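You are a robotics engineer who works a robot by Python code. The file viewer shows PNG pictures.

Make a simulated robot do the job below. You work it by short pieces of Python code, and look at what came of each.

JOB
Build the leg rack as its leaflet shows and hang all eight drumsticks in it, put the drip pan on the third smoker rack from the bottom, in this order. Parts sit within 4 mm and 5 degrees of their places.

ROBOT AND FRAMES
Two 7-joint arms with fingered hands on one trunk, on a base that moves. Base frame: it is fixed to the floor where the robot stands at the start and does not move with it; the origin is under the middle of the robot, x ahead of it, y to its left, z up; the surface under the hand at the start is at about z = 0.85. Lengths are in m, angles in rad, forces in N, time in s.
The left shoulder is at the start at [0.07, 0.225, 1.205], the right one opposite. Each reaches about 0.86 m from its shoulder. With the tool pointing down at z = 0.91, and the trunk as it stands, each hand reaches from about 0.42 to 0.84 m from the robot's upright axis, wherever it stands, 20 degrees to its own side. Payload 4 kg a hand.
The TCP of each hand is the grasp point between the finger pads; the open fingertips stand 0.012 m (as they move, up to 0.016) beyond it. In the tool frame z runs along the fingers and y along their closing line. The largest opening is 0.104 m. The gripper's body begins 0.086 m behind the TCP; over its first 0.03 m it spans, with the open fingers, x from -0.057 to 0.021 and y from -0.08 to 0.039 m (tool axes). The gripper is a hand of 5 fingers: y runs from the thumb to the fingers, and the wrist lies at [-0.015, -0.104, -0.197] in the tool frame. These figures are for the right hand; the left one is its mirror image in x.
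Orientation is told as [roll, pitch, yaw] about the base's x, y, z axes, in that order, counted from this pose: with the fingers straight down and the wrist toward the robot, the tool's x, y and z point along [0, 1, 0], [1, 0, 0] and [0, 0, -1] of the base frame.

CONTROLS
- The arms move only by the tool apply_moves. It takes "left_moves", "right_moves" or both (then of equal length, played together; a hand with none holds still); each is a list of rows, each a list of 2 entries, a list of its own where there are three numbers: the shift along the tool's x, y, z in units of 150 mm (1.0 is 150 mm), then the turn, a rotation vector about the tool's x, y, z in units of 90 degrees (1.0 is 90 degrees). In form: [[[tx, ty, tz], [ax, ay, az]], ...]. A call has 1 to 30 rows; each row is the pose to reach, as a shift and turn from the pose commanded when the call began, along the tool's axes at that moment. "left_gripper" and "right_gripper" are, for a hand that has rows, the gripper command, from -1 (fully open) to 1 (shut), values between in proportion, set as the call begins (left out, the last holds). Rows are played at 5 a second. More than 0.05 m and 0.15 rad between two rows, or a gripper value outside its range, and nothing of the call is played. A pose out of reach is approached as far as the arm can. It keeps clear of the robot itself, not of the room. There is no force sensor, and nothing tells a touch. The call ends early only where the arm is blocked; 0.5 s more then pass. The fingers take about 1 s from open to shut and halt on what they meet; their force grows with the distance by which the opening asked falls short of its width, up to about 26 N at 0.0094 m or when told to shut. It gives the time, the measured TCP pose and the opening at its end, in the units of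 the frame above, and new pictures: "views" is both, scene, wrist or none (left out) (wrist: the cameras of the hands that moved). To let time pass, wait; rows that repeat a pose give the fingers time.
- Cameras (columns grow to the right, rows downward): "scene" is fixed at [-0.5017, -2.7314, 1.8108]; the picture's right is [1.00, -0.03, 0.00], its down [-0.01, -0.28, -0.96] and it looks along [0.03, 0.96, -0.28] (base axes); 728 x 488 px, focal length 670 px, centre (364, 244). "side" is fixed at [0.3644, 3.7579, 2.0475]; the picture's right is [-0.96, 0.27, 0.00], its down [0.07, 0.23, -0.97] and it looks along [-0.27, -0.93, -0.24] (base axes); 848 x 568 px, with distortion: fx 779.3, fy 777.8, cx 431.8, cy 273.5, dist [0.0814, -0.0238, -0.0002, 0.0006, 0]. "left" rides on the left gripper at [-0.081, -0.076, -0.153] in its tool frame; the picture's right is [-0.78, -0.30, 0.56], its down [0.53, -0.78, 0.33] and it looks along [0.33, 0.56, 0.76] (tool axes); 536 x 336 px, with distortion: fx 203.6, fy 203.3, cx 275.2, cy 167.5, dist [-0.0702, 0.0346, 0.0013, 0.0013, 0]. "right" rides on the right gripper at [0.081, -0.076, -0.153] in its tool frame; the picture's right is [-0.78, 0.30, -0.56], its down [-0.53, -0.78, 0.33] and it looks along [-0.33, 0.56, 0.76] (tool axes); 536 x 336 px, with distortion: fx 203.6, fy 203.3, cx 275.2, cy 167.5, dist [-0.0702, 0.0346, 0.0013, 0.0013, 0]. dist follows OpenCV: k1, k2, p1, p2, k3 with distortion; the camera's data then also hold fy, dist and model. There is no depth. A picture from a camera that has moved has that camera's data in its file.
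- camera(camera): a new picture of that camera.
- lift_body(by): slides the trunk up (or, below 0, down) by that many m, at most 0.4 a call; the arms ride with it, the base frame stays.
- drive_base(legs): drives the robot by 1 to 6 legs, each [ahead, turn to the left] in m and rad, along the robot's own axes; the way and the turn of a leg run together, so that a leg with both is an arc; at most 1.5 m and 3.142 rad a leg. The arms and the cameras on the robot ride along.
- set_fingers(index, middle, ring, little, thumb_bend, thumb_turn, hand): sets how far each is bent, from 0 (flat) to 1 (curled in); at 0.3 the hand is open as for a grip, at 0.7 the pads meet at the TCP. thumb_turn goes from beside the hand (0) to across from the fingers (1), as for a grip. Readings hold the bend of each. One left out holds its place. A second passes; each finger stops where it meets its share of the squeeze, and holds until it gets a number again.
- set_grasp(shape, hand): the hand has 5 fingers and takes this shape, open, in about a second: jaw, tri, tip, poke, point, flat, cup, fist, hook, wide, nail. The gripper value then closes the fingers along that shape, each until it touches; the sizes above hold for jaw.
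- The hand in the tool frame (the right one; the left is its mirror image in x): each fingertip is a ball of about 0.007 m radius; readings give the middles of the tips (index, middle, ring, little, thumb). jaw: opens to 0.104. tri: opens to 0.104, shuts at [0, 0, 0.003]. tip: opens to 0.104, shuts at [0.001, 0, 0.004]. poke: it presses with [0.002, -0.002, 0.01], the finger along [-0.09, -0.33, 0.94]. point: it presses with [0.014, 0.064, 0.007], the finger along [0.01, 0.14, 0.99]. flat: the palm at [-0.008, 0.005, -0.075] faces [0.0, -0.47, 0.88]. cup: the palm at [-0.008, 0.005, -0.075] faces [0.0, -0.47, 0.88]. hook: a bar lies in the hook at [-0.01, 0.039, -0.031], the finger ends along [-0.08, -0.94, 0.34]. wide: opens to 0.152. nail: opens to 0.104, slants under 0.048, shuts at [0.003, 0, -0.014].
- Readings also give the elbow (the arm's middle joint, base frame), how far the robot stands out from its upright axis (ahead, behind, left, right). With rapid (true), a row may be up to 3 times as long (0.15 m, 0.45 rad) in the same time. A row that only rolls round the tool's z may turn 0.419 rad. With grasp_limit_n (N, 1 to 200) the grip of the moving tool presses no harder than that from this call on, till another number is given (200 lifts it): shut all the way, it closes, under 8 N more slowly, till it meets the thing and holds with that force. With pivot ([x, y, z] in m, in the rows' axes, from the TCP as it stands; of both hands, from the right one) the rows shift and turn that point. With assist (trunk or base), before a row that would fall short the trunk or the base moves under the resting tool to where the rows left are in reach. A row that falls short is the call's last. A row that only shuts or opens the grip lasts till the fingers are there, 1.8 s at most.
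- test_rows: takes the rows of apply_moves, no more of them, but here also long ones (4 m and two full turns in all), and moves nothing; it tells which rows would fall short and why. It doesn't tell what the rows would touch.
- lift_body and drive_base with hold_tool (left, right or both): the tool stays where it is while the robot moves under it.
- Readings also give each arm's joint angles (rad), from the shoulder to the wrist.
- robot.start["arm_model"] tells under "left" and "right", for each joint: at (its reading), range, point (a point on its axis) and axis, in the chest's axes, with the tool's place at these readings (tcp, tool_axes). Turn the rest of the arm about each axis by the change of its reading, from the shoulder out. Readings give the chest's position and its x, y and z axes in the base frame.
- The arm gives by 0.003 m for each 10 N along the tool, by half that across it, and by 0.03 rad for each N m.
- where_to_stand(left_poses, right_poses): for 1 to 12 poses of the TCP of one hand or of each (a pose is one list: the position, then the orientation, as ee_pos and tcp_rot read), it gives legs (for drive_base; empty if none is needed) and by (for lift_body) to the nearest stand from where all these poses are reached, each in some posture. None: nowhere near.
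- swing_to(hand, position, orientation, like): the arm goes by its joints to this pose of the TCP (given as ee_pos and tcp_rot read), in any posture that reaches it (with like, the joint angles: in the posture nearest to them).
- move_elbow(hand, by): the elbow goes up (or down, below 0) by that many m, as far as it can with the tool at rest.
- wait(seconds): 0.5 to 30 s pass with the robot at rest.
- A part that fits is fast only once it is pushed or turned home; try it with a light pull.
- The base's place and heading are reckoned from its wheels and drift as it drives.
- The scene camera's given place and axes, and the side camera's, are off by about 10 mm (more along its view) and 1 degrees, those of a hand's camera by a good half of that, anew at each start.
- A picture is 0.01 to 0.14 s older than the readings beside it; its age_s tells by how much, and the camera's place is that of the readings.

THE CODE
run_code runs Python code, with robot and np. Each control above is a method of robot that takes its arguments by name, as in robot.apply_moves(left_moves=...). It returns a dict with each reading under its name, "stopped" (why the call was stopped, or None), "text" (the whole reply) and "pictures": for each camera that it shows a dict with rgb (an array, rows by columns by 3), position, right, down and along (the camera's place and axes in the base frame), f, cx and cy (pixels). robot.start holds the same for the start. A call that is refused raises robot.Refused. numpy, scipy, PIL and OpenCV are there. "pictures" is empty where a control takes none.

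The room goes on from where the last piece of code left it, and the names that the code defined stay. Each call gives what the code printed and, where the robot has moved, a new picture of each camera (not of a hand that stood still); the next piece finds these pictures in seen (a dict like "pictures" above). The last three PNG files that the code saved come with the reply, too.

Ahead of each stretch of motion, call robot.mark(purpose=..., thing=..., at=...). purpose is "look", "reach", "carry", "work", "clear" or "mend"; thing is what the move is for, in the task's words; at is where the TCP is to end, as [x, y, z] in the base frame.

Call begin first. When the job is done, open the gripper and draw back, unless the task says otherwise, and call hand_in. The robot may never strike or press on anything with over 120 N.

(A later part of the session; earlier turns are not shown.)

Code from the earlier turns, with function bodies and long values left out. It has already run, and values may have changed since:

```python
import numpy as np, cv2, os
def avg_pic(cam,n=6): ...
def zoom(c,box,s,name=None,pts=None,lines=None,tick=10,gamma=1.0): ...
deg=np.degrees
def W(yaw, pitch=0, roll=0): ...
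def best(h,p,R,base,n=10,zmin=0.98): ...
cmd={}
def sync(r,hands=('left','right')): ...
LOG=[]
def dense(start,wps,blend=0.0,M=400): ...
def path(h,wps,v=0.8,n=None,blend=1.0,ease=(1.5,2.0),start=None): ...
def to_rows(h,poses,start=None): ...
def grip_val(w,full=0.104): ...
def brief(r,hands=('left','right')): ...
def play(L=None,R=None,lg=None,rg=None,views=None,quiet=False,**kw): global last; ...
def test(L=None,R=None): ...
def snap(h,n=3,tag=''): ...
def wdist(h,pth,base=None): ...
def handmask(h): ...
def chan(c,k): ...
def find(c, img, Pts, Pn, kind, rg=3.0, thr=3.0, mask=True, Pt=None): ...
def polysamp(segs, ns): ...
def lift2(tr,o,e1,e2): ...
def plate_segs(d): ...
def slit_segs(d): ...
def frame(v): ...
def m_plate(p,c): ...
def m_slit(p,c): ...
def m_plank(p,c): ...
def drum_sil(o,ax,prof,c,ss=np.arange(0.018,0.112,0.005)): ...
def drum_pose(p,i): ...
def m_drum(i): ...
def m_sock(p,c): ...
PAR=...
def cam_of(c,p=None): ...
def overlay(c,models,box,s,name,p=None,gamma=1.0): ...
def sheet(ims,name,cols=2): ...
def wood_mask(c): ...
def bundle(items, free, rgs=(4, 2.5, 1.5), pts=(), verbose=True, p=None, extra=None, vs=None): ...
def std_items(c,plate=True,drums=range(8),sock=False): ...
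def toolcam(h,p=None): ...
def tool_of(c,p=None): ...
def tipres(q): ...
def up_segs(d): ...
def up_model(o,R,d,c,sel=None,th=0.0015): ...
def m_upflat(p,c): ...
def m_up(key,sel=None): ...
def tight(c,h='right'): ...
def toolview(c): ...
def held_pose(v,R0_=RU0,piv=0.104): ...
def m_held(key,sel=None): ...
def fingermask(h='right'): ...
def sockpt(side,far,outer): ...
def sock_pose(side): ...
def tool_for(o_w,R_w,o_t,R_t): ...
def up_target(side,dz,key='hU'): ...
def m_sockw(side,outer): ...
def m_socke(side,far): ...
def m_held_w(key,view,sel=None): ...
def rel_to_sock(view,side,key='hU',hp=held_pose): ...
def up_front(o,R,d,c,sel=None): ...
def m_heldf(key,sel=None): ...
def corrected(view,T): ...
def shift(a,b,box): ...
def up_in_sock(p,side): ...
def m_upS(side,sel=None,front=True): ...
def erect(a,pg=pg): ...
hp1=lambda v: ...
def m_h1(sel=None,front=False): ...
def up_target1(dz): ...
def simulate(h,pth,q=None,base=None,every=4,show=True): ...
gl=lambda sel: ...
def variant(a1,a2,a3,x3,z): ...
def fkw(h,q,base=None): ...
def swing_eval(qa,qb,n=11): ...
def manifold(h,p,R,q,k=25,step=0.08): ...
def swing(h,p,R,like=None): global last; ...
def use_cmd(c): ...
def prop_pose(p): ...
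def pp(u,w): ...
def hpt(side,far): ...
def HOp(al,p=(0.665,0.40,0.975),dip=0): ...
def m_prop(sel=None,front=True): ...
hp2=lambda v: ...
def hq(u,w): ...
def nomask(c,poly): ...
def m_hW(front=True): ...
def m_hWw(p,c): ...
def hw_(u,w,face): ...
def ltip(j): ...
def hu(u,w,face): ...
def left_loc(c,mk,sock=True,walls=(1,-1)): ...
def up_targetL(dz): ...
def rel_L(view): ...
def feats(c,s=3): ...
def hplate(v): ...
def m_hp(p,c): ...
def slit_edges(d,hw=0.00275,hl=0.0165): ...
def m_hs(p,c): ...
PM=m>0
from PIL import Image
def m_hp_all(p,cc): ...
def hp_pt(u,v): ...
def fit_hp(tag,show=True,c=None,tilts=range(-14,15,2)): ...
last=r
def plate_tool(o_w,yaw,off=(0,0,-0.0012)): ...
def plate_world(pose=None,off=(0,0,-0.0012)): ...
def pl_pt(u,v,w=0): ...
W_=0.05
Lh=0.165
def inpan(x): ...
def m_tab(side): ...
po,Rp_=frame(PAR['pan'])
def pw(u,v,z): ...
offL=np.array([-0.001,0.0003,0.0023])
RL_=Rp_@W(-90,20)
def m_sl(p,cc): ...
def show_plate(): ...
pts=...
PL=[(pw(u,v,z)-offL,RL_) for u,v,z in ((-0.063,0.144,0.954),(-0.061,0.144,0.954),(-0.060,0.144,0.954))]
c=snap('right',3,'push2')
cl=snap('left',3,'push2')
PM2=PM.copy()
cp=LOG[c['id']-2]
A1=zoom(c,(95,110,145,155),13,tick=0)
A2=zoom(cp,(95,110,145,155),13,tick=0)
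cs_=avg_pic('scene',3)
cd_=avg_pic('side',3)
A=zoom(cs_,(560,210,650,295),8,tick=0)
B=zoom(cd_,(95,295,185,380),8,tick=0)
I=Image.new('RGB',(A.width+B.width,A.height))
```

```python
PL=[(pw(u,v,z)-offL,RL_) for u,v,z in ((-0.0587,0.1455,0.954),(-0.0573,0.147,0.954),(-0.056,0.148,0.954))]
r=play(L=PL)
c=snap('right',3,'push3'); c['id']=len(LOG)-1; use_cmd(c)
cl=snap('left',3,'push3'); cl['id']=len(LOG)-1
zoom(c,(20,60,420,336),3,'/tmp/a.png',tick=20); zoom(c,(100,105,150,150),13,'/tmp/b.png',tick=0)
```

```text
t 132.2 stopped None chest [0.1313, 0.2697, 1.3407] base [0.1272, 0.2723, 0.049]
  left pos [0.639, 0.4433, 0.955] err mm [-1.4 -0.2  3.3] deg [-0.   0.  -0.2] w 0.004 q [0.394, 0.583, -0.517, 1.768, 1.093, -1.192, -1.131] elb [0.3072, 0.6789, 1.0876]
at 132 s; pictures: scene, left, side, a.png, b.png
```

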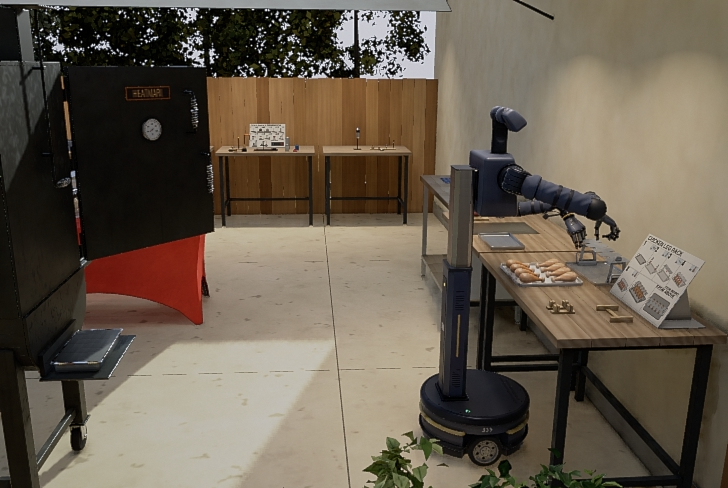

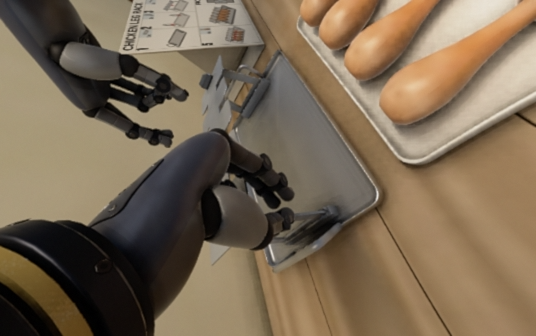

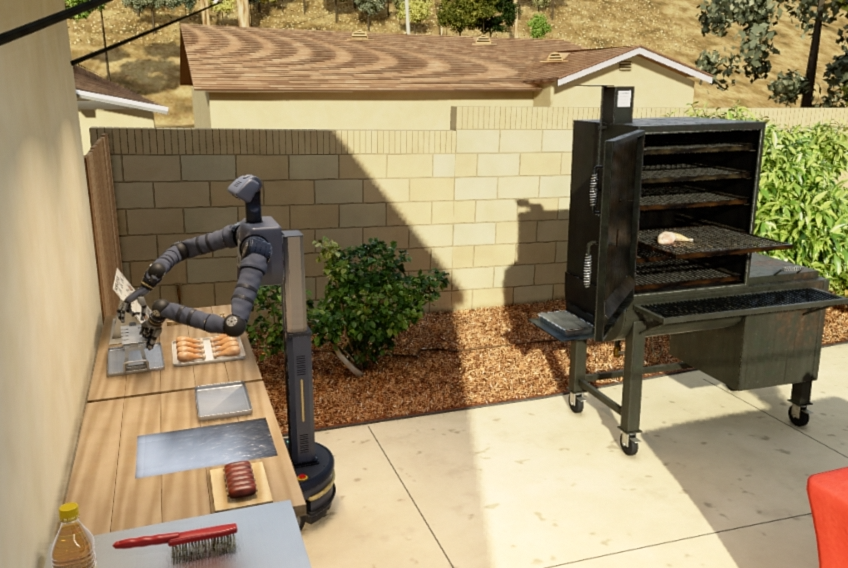

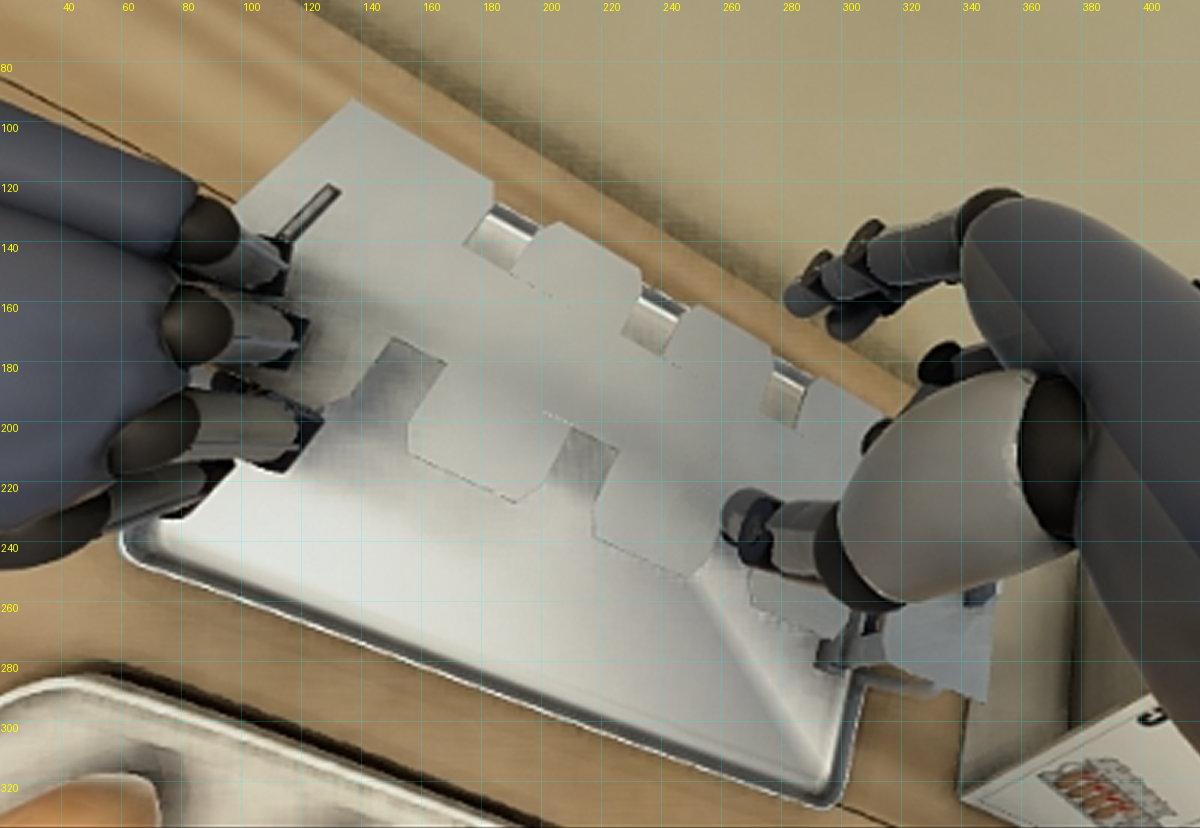

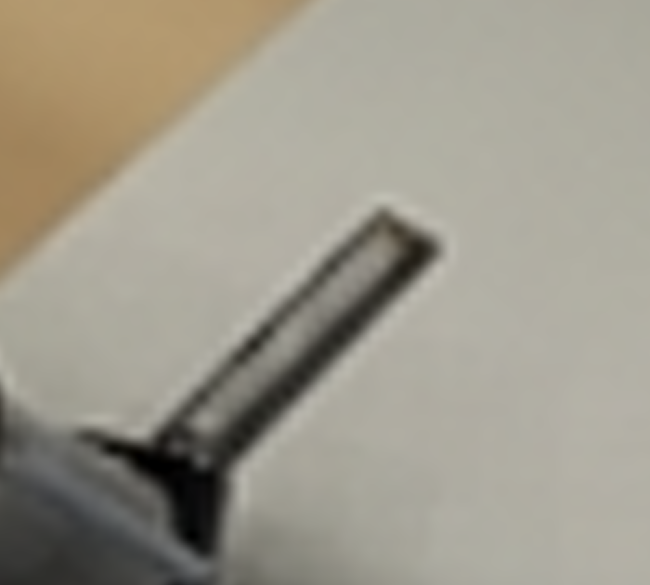

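```python
RV=Rp_@W(-90,8)
robot.mark(purpose='work',thing='top plate of the leg rack',at=list(map(float,pw(0.004,0.118,0.976))))
PL=path('left',[(pw(-0.070,0.146,0.958)-offL,RL_),(pw(-0.072,0.140,1.008)-offL,Rp_@W(-90,16)),(pw(0.004,0.118,1.004)-offL,RV)],v=0.55,ease=(2.5,2),blend=0.6)
for p,R in PL: print((inpan(p+offL+R@[0.009,0.009,0.004])*1000).round(0),end=' ')
p,R=cmd['right']; PR=path('right',[(p+[-0.005,-0.03,0.015],R)],n=6)
t=test(L=PL,R=PR); print(t[:60]); assert 'every row' in t
r=play(L=PL,R=PR)
c=snap('right',3,'press0'); c['id']=len(LOG)-1; use_cmd(c)
cl=snap('left',3,'press0'); cl['id']=len(LOG)-1
zoom(c,(20,60,420,336),3,'/tmp/a.png',tick=20); zoom(cl,(140,40,400,310),4,'/tmp/b.png',tick=20)
```

```text
[-51. 138. 955.] [-58. 136. 968.] [-59. 132. 993.] [ -38.  124. 1005.] [ -12.  116. 1003.] [   7.  111. 1002.] [  13.  109. 1001.] every row is in reach
left fingertips at the last pose, as n
t 134.0 stopped None chest [0.1315, 0.2698, 1.3407] base [0.1272, 0.2723, 0.049]
  left pos [0.7014, 0.4188, 1.0046] err mm [-1.4 -0.3  2.9] deg [-0.1  0.4 -0.4] w 0.0039 q [0.74, 0.417, -0.578, 1.415, 1.21, -1.436, -1.072] elb [0.4045, 0.6306, 1.1248]
  right pos [0.6931, 0.2571, 1.0503] err mm [-0.6  1.1  0.5] deg [ 0.1 -0.   0. ] w 0.0606 q [1.269, 0.545, -1.496, 1.822, 0.717, -1.248, 1.4] elb [0.4998, -0.0892, 1.2552]
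at 134 s; pictures: scene, right, left, side, a.png, b.png
```

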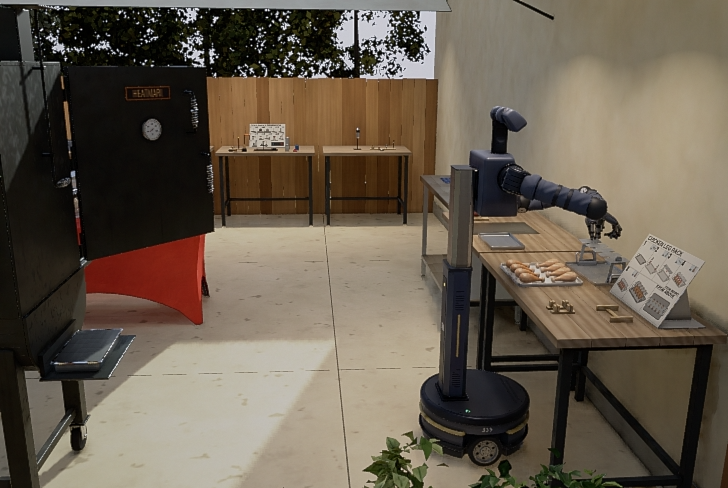

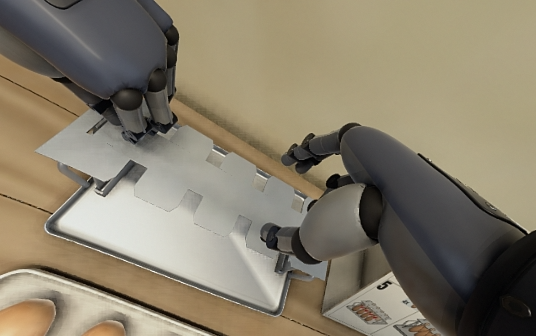

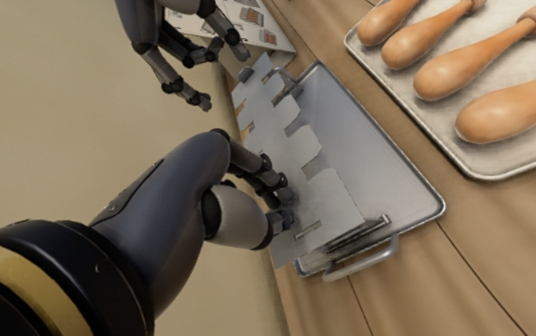

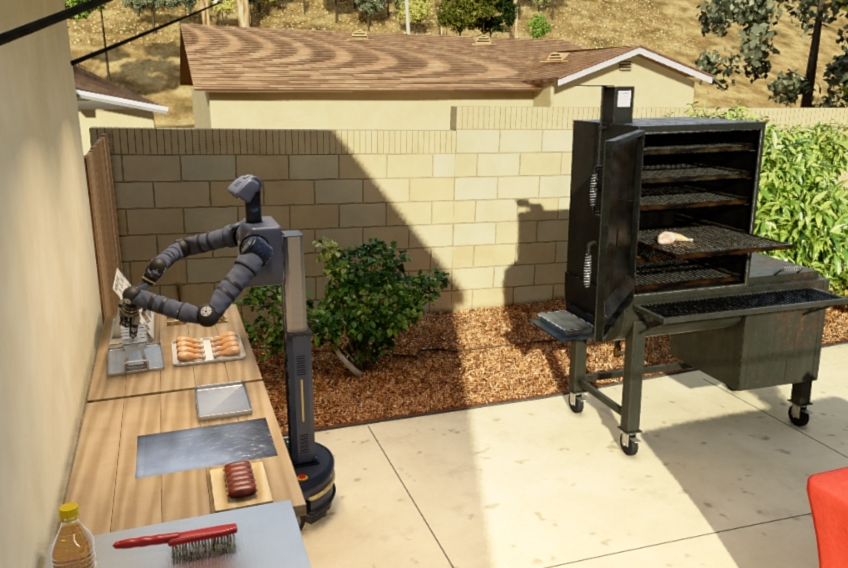

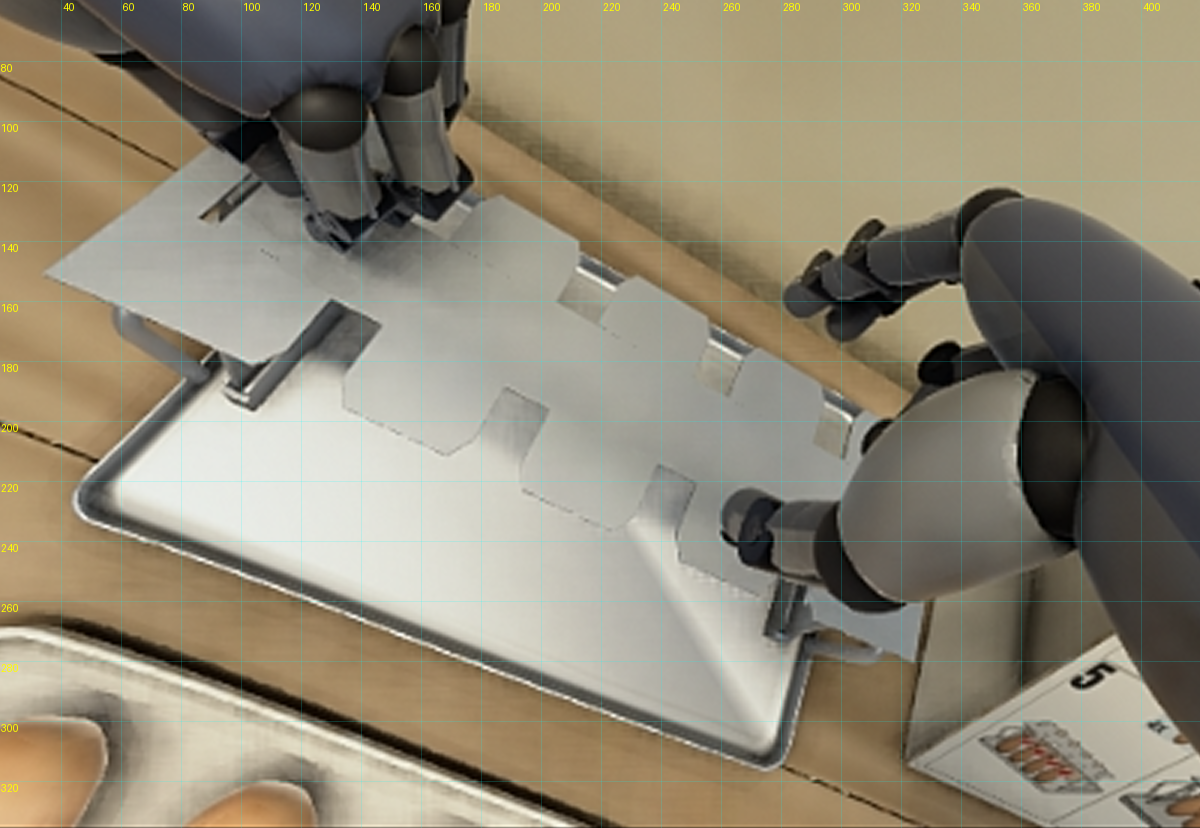

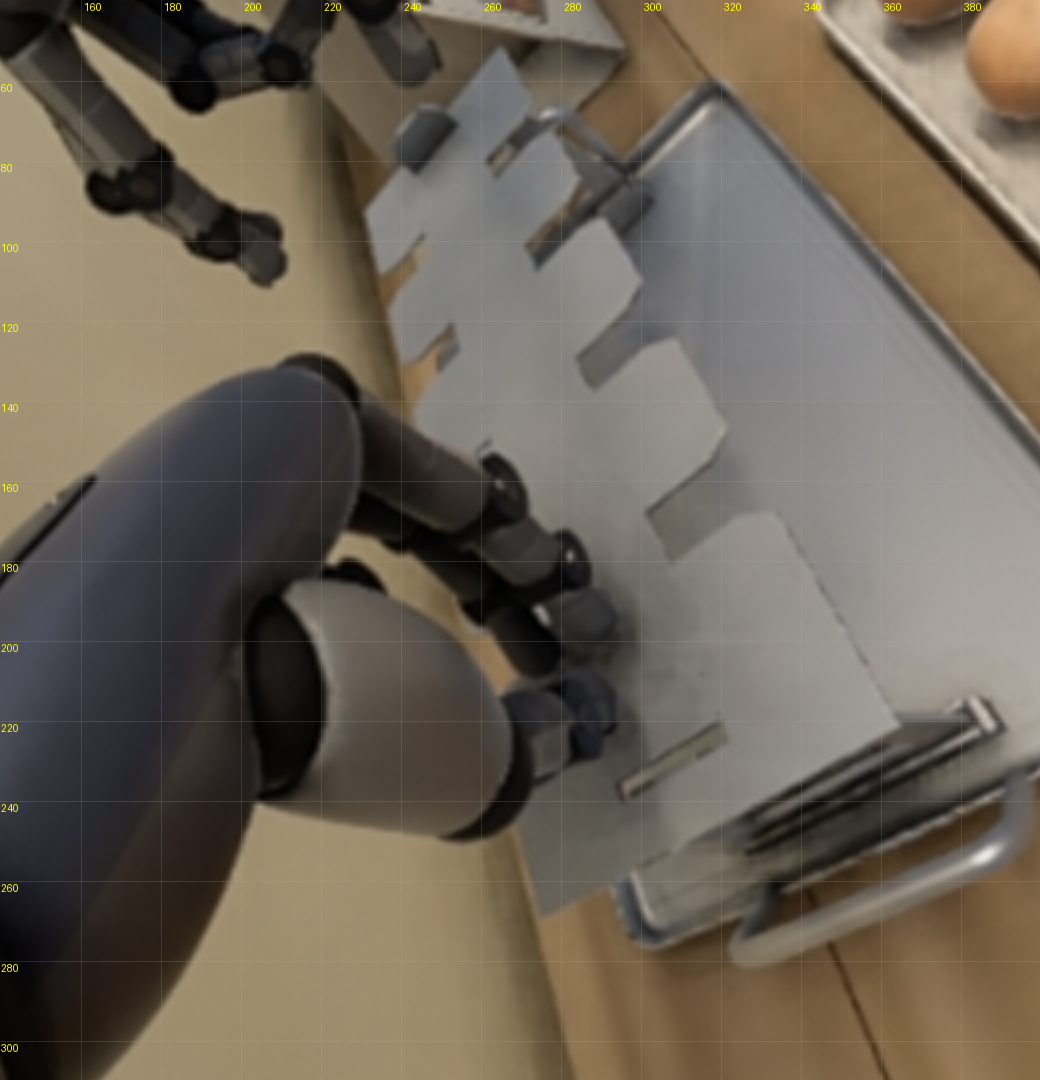

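```python
mkL=np.ones((336,536),bool); mkL[:,:330]=False
left_loc(cl,mkL,sock=False)
PM2=PM.copy(); PM2[:146,85:185]=False
PML=np.zeros((336,536),bool); PML[55:270,232:400]=True; PML[135:250,:296]=False
v1,v2='v%d'%c['id'],'v%d'%cl['id']
pts=[(c,pl_pt(-W_,Lh),(34.3,150.7),0.7),(c,pl_pt(-W_,-Lh),(324.3,279.7),0.7),(c,pl_pt(-0.0202,0.105),(130.3,159.7),0.7),(c,pl_pt(-0.0202,0.087),(146.7,167.3),0.7),(c,pl_pt(-0.0202,0.041),(188,188.7),0.7),(c,pl_pt(-0.0202,0.023),(202.5,195.7),0.7),(c,pl_pt(0.0202,0.041),(205.3,160),0.7),(c,pl_pt(0.0202,-0.041),(265,192),0.7),
 (cl,pl_pt(-W_,Lh),(365,221.3),0.7),(cl,pl_pt(W_,Lh),(275.3,269),0.7),(cl,pl_pt(-W_,-Lh),(264.3,51.5),0.7),(cl,pl_pt(-0.0202,0.087),(301,167.5),0.7),(cl,pl_pt(-0.0202,0.105),(307,180),0.7),(cl,pl_pt(-0.0202,0.023),(283.7,129.3),0.7),(cl,pl_pt(-0.0202,0.041),(288.3,137.3),0.7)]
bundle([],['plate',v1],rgs=(1,1),pts=pts,vs=np.array([.003]*3+[.004]*3))
print(deg(PAR['plate'][3:])); show_plate()
A1=zoom(cl,(283,205,333,250),13,tick=0); A2=zoom(c,(75,100,125,145),13,tick=0)
I=Image.new('RGB',(1300,585)); I.paste(A1,(0,0)); I.paste(A2,(650,0)); I.save('/tmp/a.png')
overlay(cl,[m_plate,m_sl,m_upS(1),m_tab(-1),m_sock],(220,40,420,300),4,'/tmp/b.png')
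overlay(c,[m_plate,m_sl,m_upS(-1),m_sock],(20,60,420,336),3,'/tmp/c.png')
```

```text
fit-cmd [-2.   0.9  3.7] [ 0.09  0.48 -0.51]
{} [array([-0.2,  0.2]), array([0.1, 0.3]), array([-0.2, -0.5]), array([0.5, 0.5]), array([-0.1, -0.2]), array([0.4, 0.3]), array([-0.1, -0.2]), array([-2.4, -0.5]), array([-0.3, -0.6]), array([-0.2, -0.1]), array([ 0.1, -0.2]), array([ 0.3, -0.1]), array([0.5, 0.9]), array([-0.1, -0.4]), array([-0.3,  1.2])]
plate [ 0.7087  0.2988  0.9744  0.1029  0.0651 -0.0098] sd [ 0.5  0.5  0.8  3.1  5.  14.1]
v66 [-0.0019  0.0008 -0.0032  0.0003  0.0016  0.0007] sd [1.  1.  1.2 3.6 3.6 3.2]
[ 5.8939  3.7299 -0.5636]
1 [array([-52. , 144.1, 983.5]), array([ -2. , 144.7, 984. ]), array([ 48. , 145.4, 984.5])]
-1 [array([ -48. , -150.9,  964.3]), array([   1.9, -150.2,  964.8]), array([  51.9, -149.6,  965.3])]
at 134 s; pictures: a.png, b.png, c.png
```

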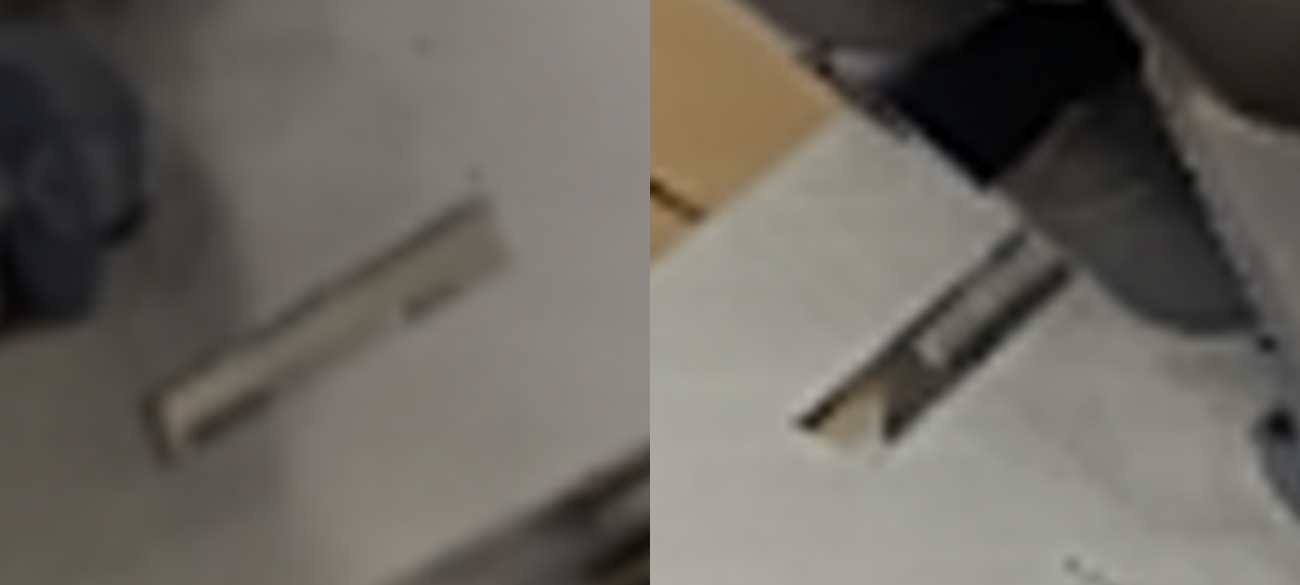

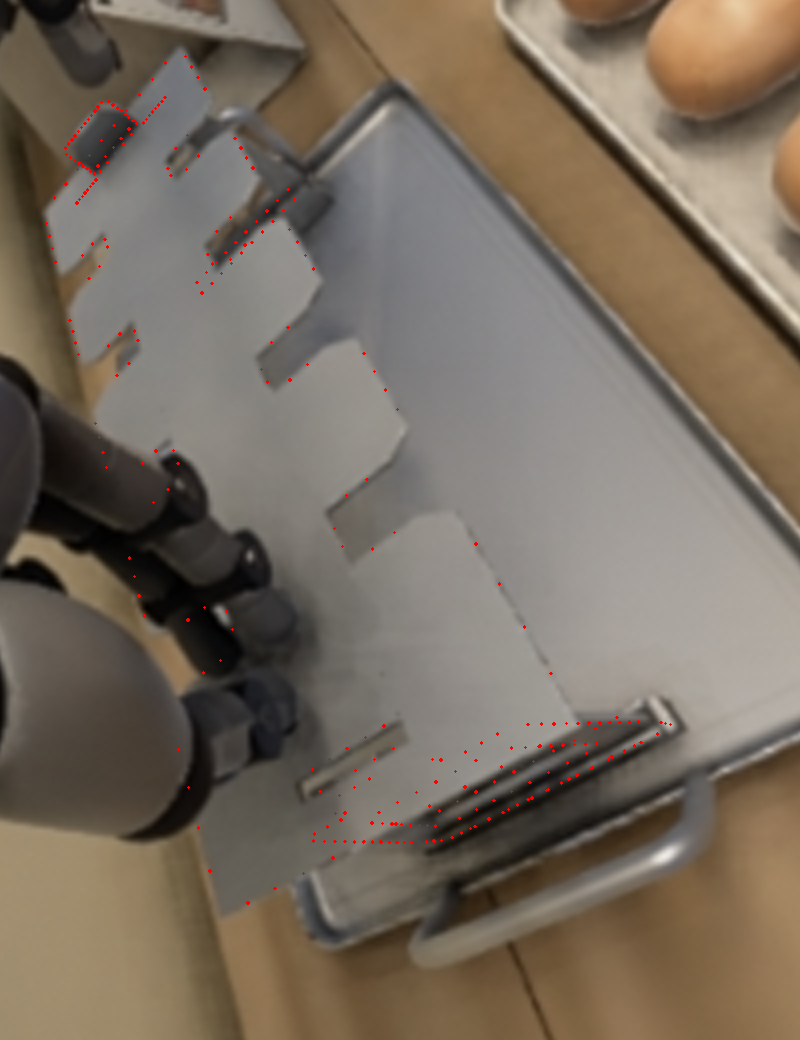

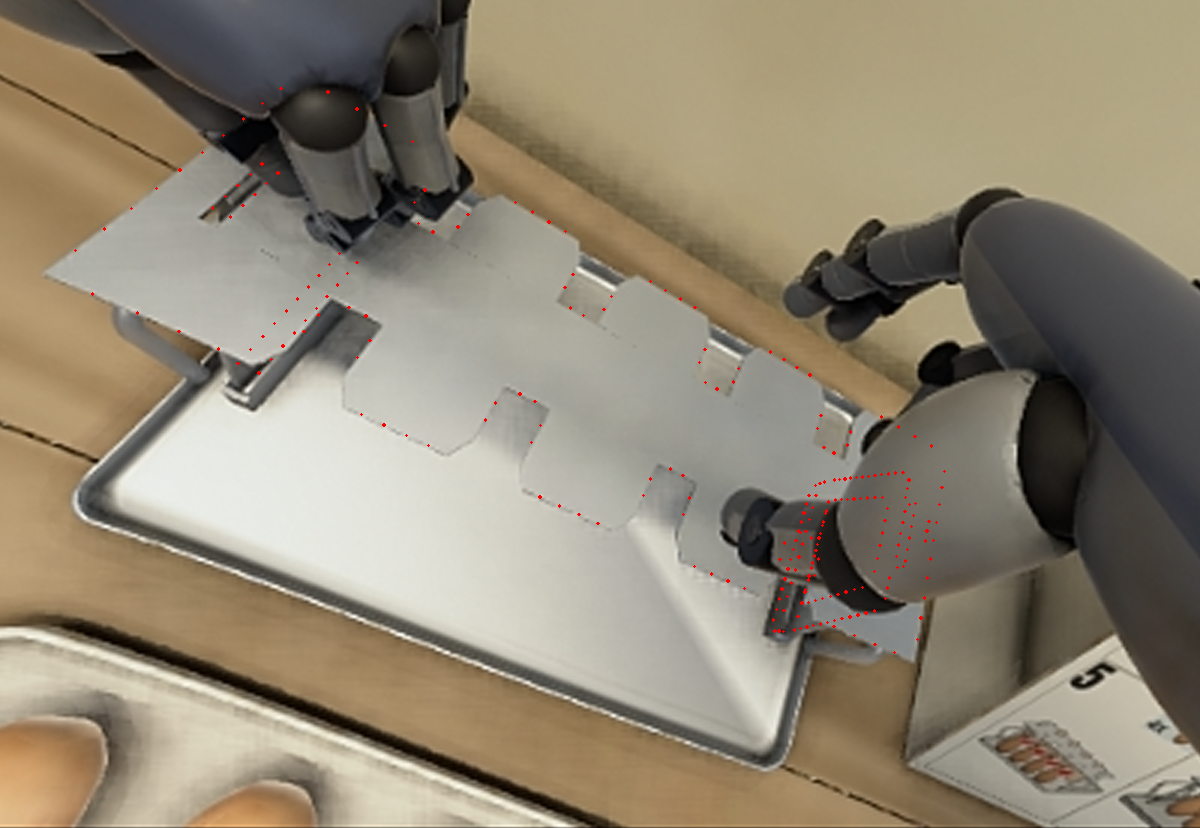

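```python
p0,R0_=cmd['left']
PL=[(p0+Rp_@[0,dv,0]+[0,0,dz],R0_) for dv,dz in ((-0.001,-0.005),(-0.001,-0.0095),(0.0,-0.0115),(0.0015,-0.0125),(0.003,-0.0135),(0.0045,-0.0142))]
r=play(L=PL)
c=snap('right',3,'press1'); c['id']=len(LOG)-1; use_cmd(c)
cl=snap('left',3,'press1'); cl['id']=len(LOG)-1
zoom(c,(20,60,420,336),3,'/tmp/a.png',tick=20); zoom(cl,(200,30,420,300),4,'/tmp/b.png',tick=20); print(r['left_fingertips'])
```

```text
t 135.7 stopped None chest [0.1299, 0.2689, 1.3397] base [0.1272, 0.2723, 0.049]
  left pos [0.7027, 0.4219, 0.9946] err mm [ 0.3 -1.6  7.1] deg [-0.2  0.1 -0.4] w 0.0031 q [0.724, 0.419, -0.578, 1.405, 1.206, -1.417, -1.094] elb [0.4009, 0.6335, 1.12]
[[-0.0097, 0.0087, 0.0047], [0.0081, 0.0089, 0.0042], [0.0247, -0.0075, -0.0555], [0.0359, -0.0076, -0.0618], [-0.0001, -0.0079, 0.0023]]
at 136 s; pictures: scene, left, side, a.png, b.png
```

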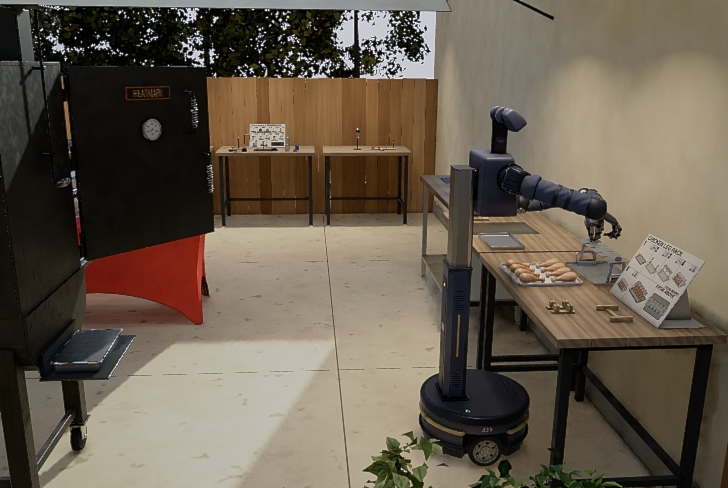

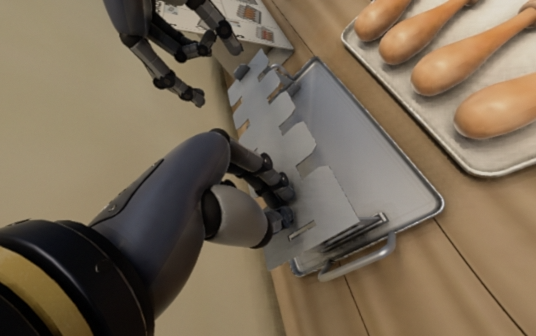

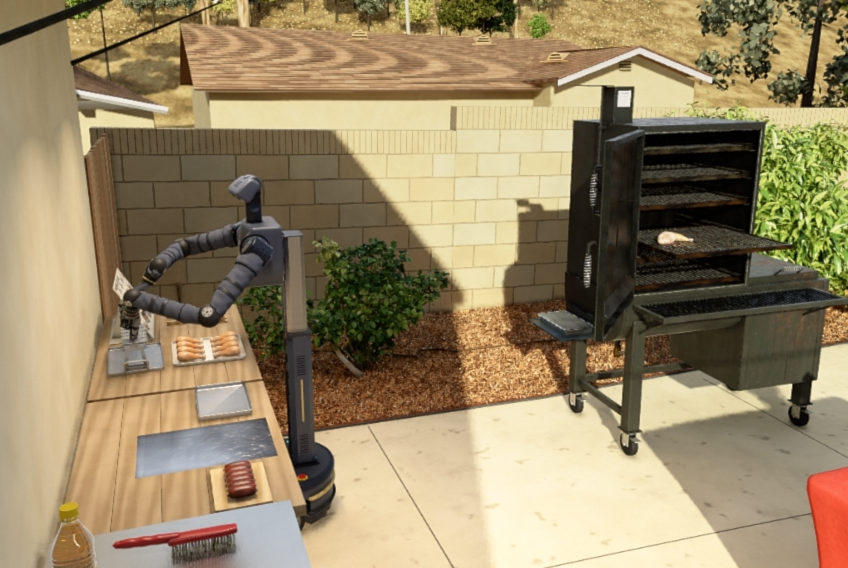

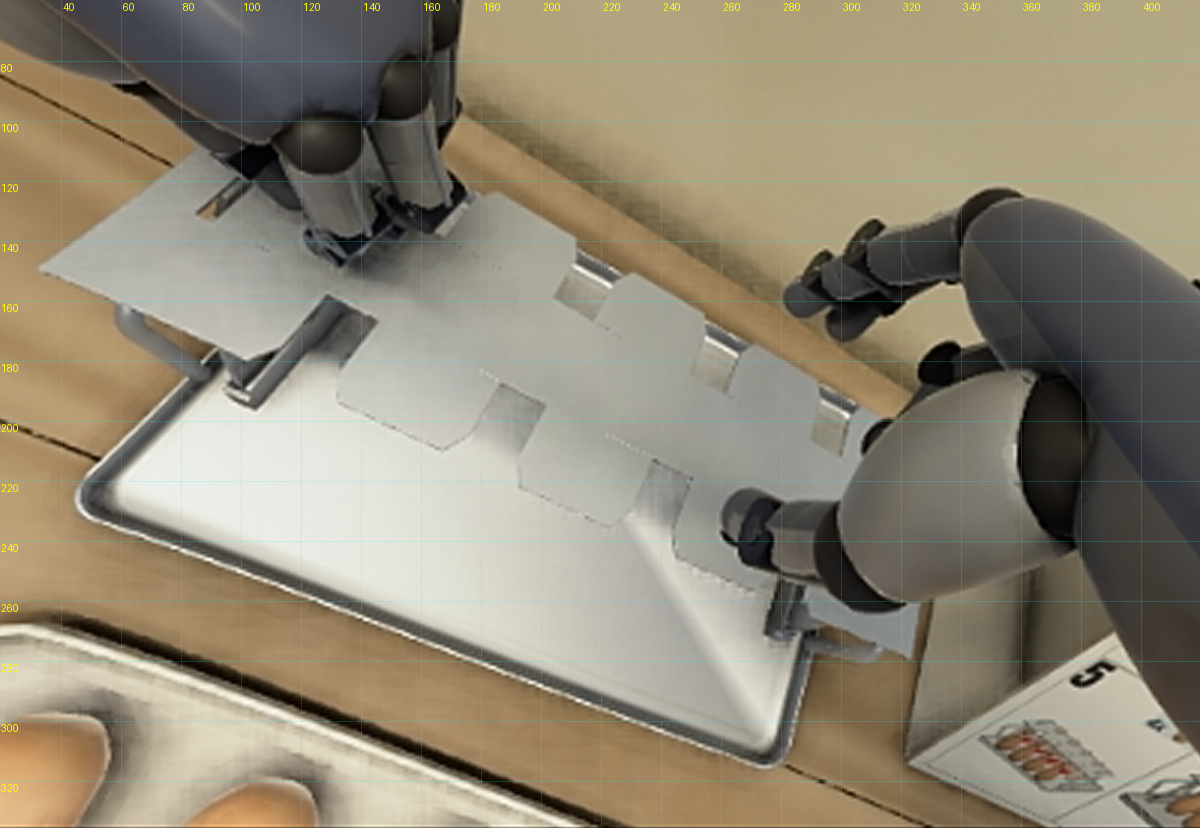

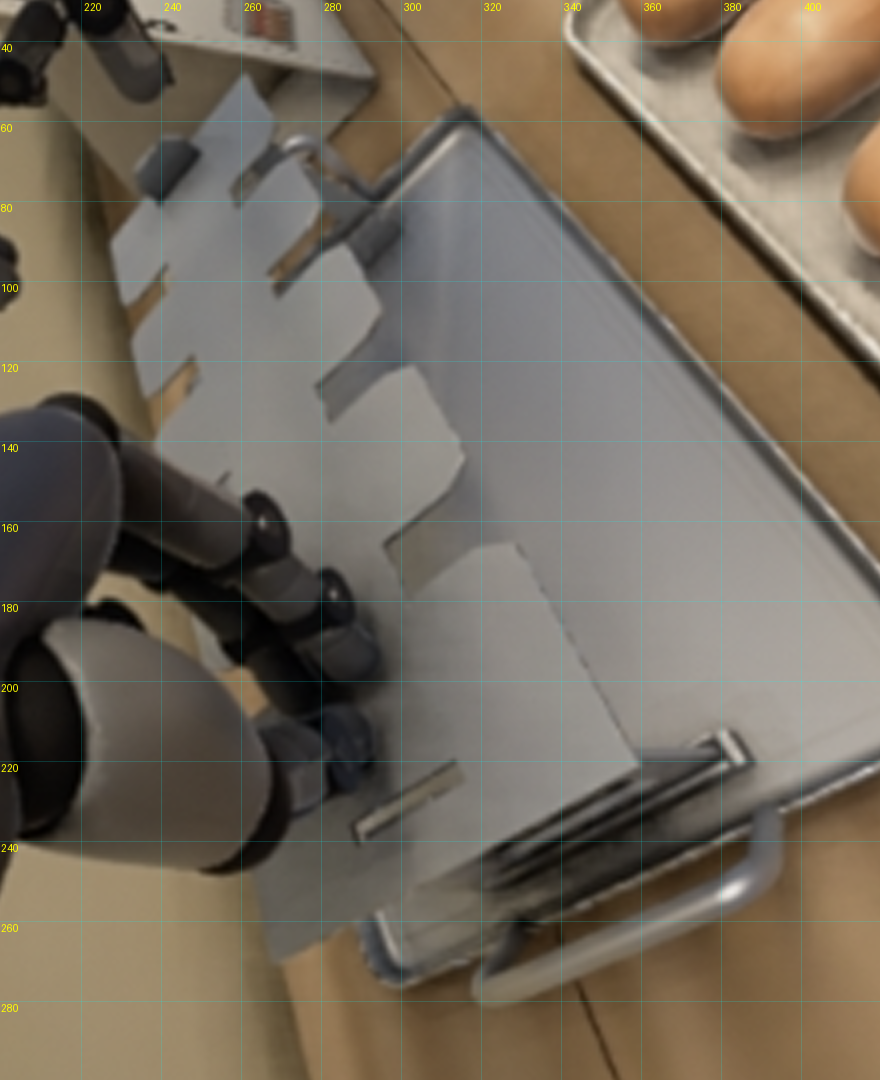

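```python
p0,R0_=cmd['left']
PL=[(p0+Rp_@[0,dv,0]+[0,0,dz],R0_) for dv,dz in ((0.001,0.0006),(0.002,0.001),(0.0032,0.001))]
r=play(L=PL)
c=snap('right',3,'press2'); c['id']=len(LOG)-1; use_cmd(c)
cl=snap('left',3,'press2'); cl['id']=len(LOG)-1
zoom(c,(20,60,420,336),3,'/tmp/a.png',tick=20); zoom(cl,(200,30,420,300),4,'/tmp/b.png',tick=20); print(r['left_fingertips'])
```

```text
t 136.7 stopped None chest [0.1301, 0.2686, 1.3396] base [0.1272, 0.2723, 0.049]
  left pos [0.7007, 0.4243, 0.9953] err mm [-1.4 -2.4  6.8] deg [-0.2  0.1 -0.4] w 0.002 q [0.724, 0.422, -0.574, 1.403, 1.211, -1.419, -1.1] elb [0.3954, 0.6346, 1.1224]
[[-0.0073, 0.008, 0.0039], [0.0081, 0.0089, 0.0042], [0.0247, -0.0075, -0.0555], [0.0359, -0.0076, -0.0618], [-0.0001, -0.0079, 0.0023]]
at 137 s; pictures: scene, side, a.png, b.png
```

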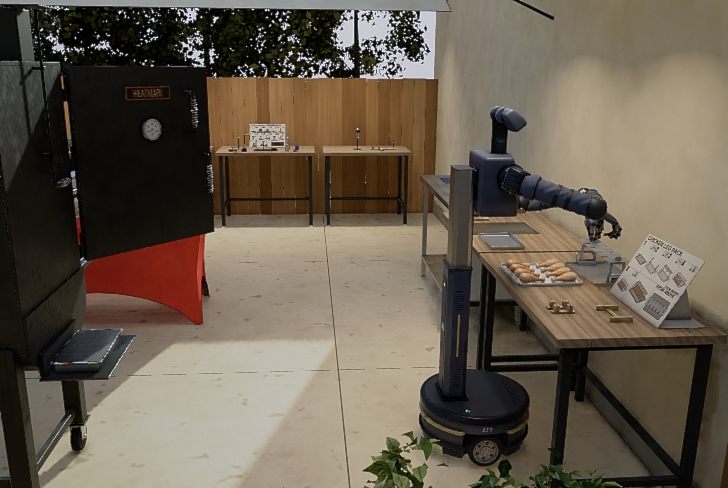

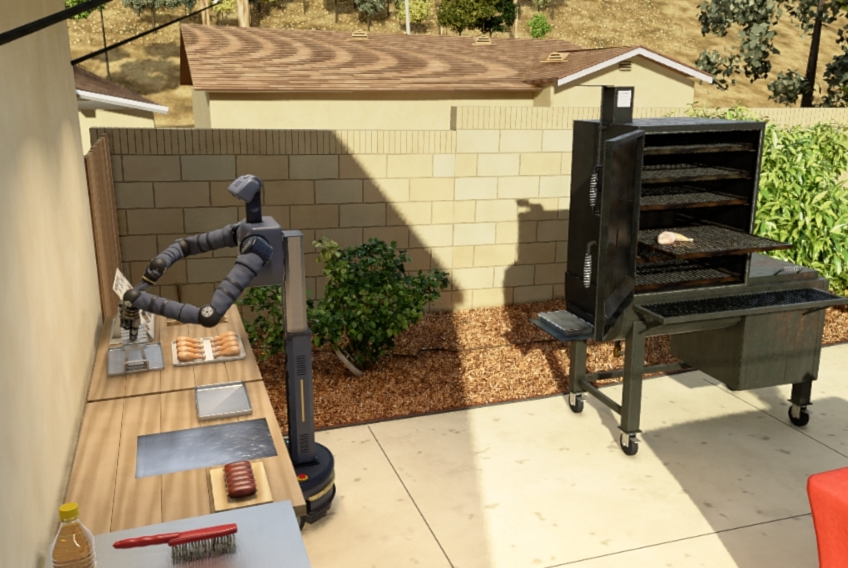

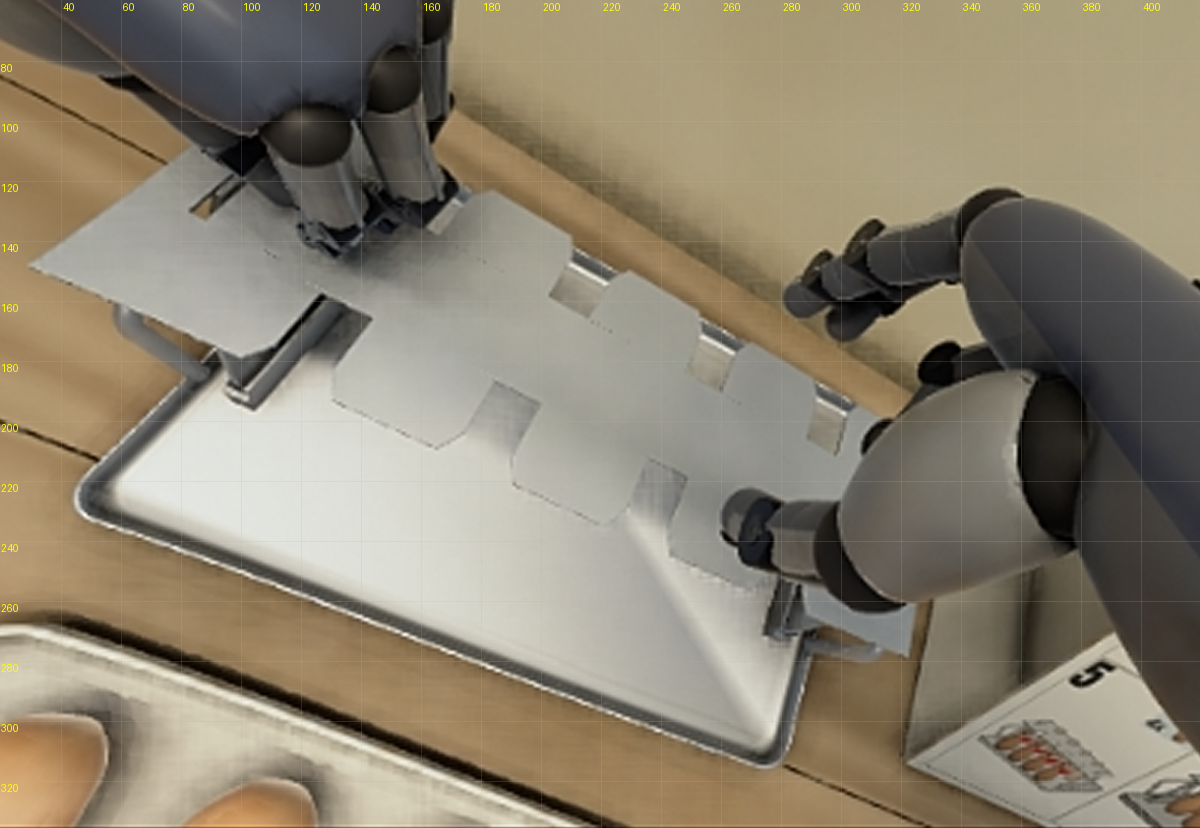

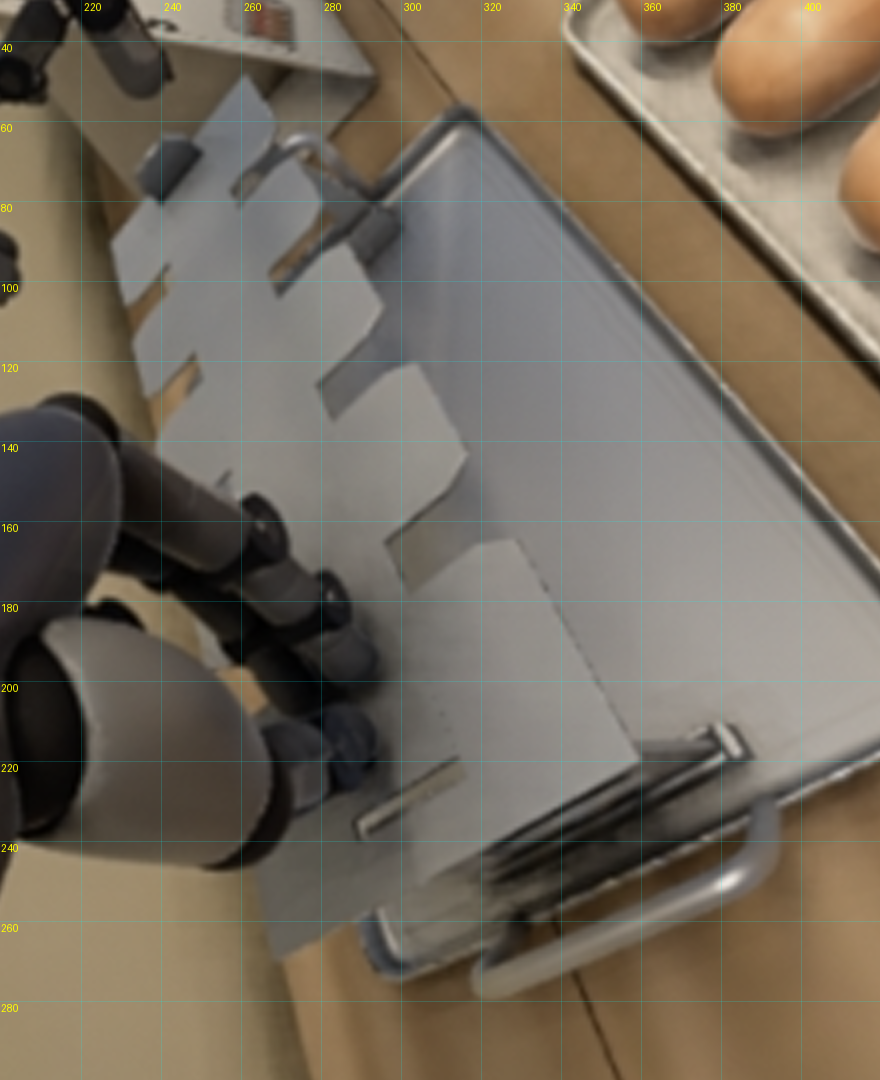

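```python
vs_=[x for x in LOG if x['tag'] in('press0','press1','press2')]
I=Image.new('RGB',(1440,960)); k=0
for x in vs_:
    if x['h']=='left':
        dx={'press0':5,'press1':0,'press2':0}[x['tag']]
        I.paste(zoom(x,(282+dx,208,322+dx,248),12,tick=0,gamma=0.9),(480*int(x['tag'][-1]),0))
    else: I.paste(zoom(x,(75,105,115,145),12,tick=0),(480*int(x['tag'][-1]),480))
I.save('/tmp/a.png')
PAR[ 'v%d'%c['id']]=PAR[v1].copy()
PM2=PM.copy(); PM2[:150,85:185]=False
bundle([(c,m_plate,'b','in',8,0.6,PM2)],['plate'],rgs=(6,4,2),pts=[(c,pl_pt(-W_,Lh),(29,148.3),0.7),(c,pl_pt(-W_,-Lh),(322,278.7),0.7)])
print(deg(PAR['plate'][3:])); show_plate()
```

```text
{70: (55, 0.21)} [array([-0.3, -0.4]), array([0.2, 0.2])]
plate [0.7087 0.3028 0.9741 0.1024 0.0647 0.0023] sd [0.2 0.2 0.4 1.8 3.5 6.9]
[5.8689 3.7081 0.1294]
1 [array([-51.5, 148.1, 983.8]), array([ -1.5, 148.7, 983.7]), array([ 48.5, 149.4, 983.6])]
-1 [array([ -47.9, -146.8,  964.7]), array([   2.1, -146.2,  964.6]), array([  52.1, -145.6,  964.4])]
at 137 s; pictures: a.png
```

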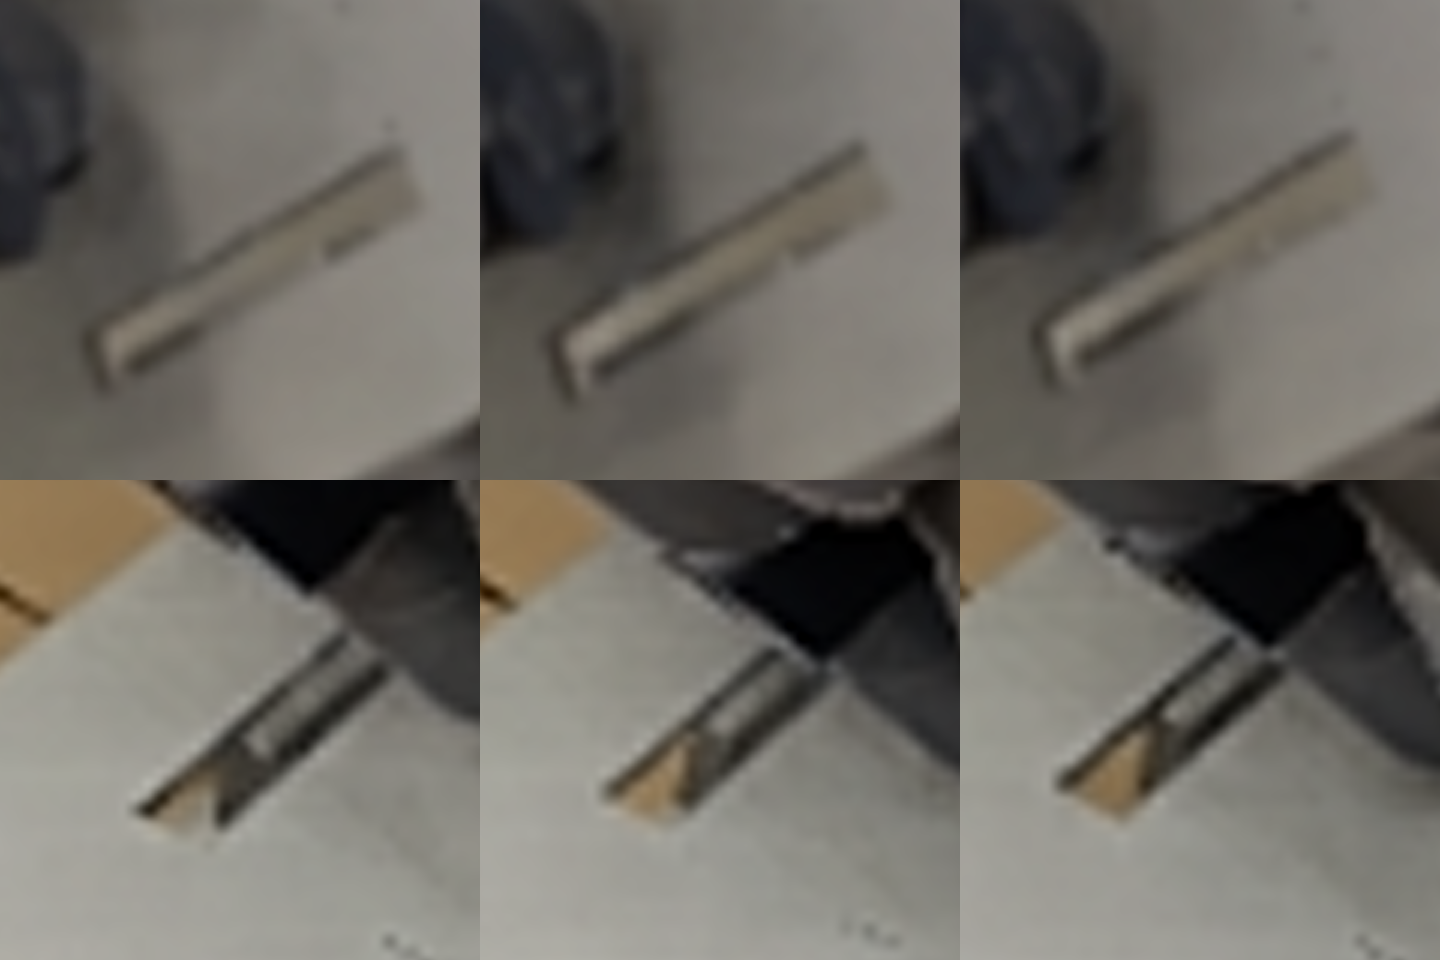

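```python
p0,R0_=cmd['left']
PL=[(p0+Rp_@[0,dv,0]+[0,0,dz],R0_) for dv,dz in ((0.0012,0.0),(0.0024,0.0),(0.0036,0.0))]
r=play(L=PL)
c=snap('right',3,'press3'); c['id']=len(LOG)-1; use_cmd(c)
cl=snap('left',3,'press3'); cl['id']=len(LOG)-1
PAR[ 'v%d'%c['id']]=PAR[v1].copy()
zoom(c,(20,60,420,336),3,'/tmp/a.png',tick=20); zoom(cl,(200,30,420,300),4,'/tmp/b.png',tick=20); print(r['left_fingertips'])
```

```text
t 137.8 stopped None chest [0.1301, 0.2684, 1.3397] base [0.1272, 0.2723, 0.049]
  left pos [0.7016, 0.4278, 0.9946] err mm [-0.2 -2.5  6.1] deg [-0.2  0.1 -0.4] w 0.0048 q [0.723, 0.428, -0.572, 1.403, 1.215, -1.419, -1.107] elb [0.3938, 0.6357, 1.1223]
[[-0.0073, 0.008, 0.0039], [0.0081, 0.0089, 0.0042], [0.0247, -0.0075, -0.0555], [0.0359, -0.0076, -0.0618], [-0.0003, -0.0101, 0.0031]]
at 138 s; pictures: scene, left, side, a.png, b.png
```

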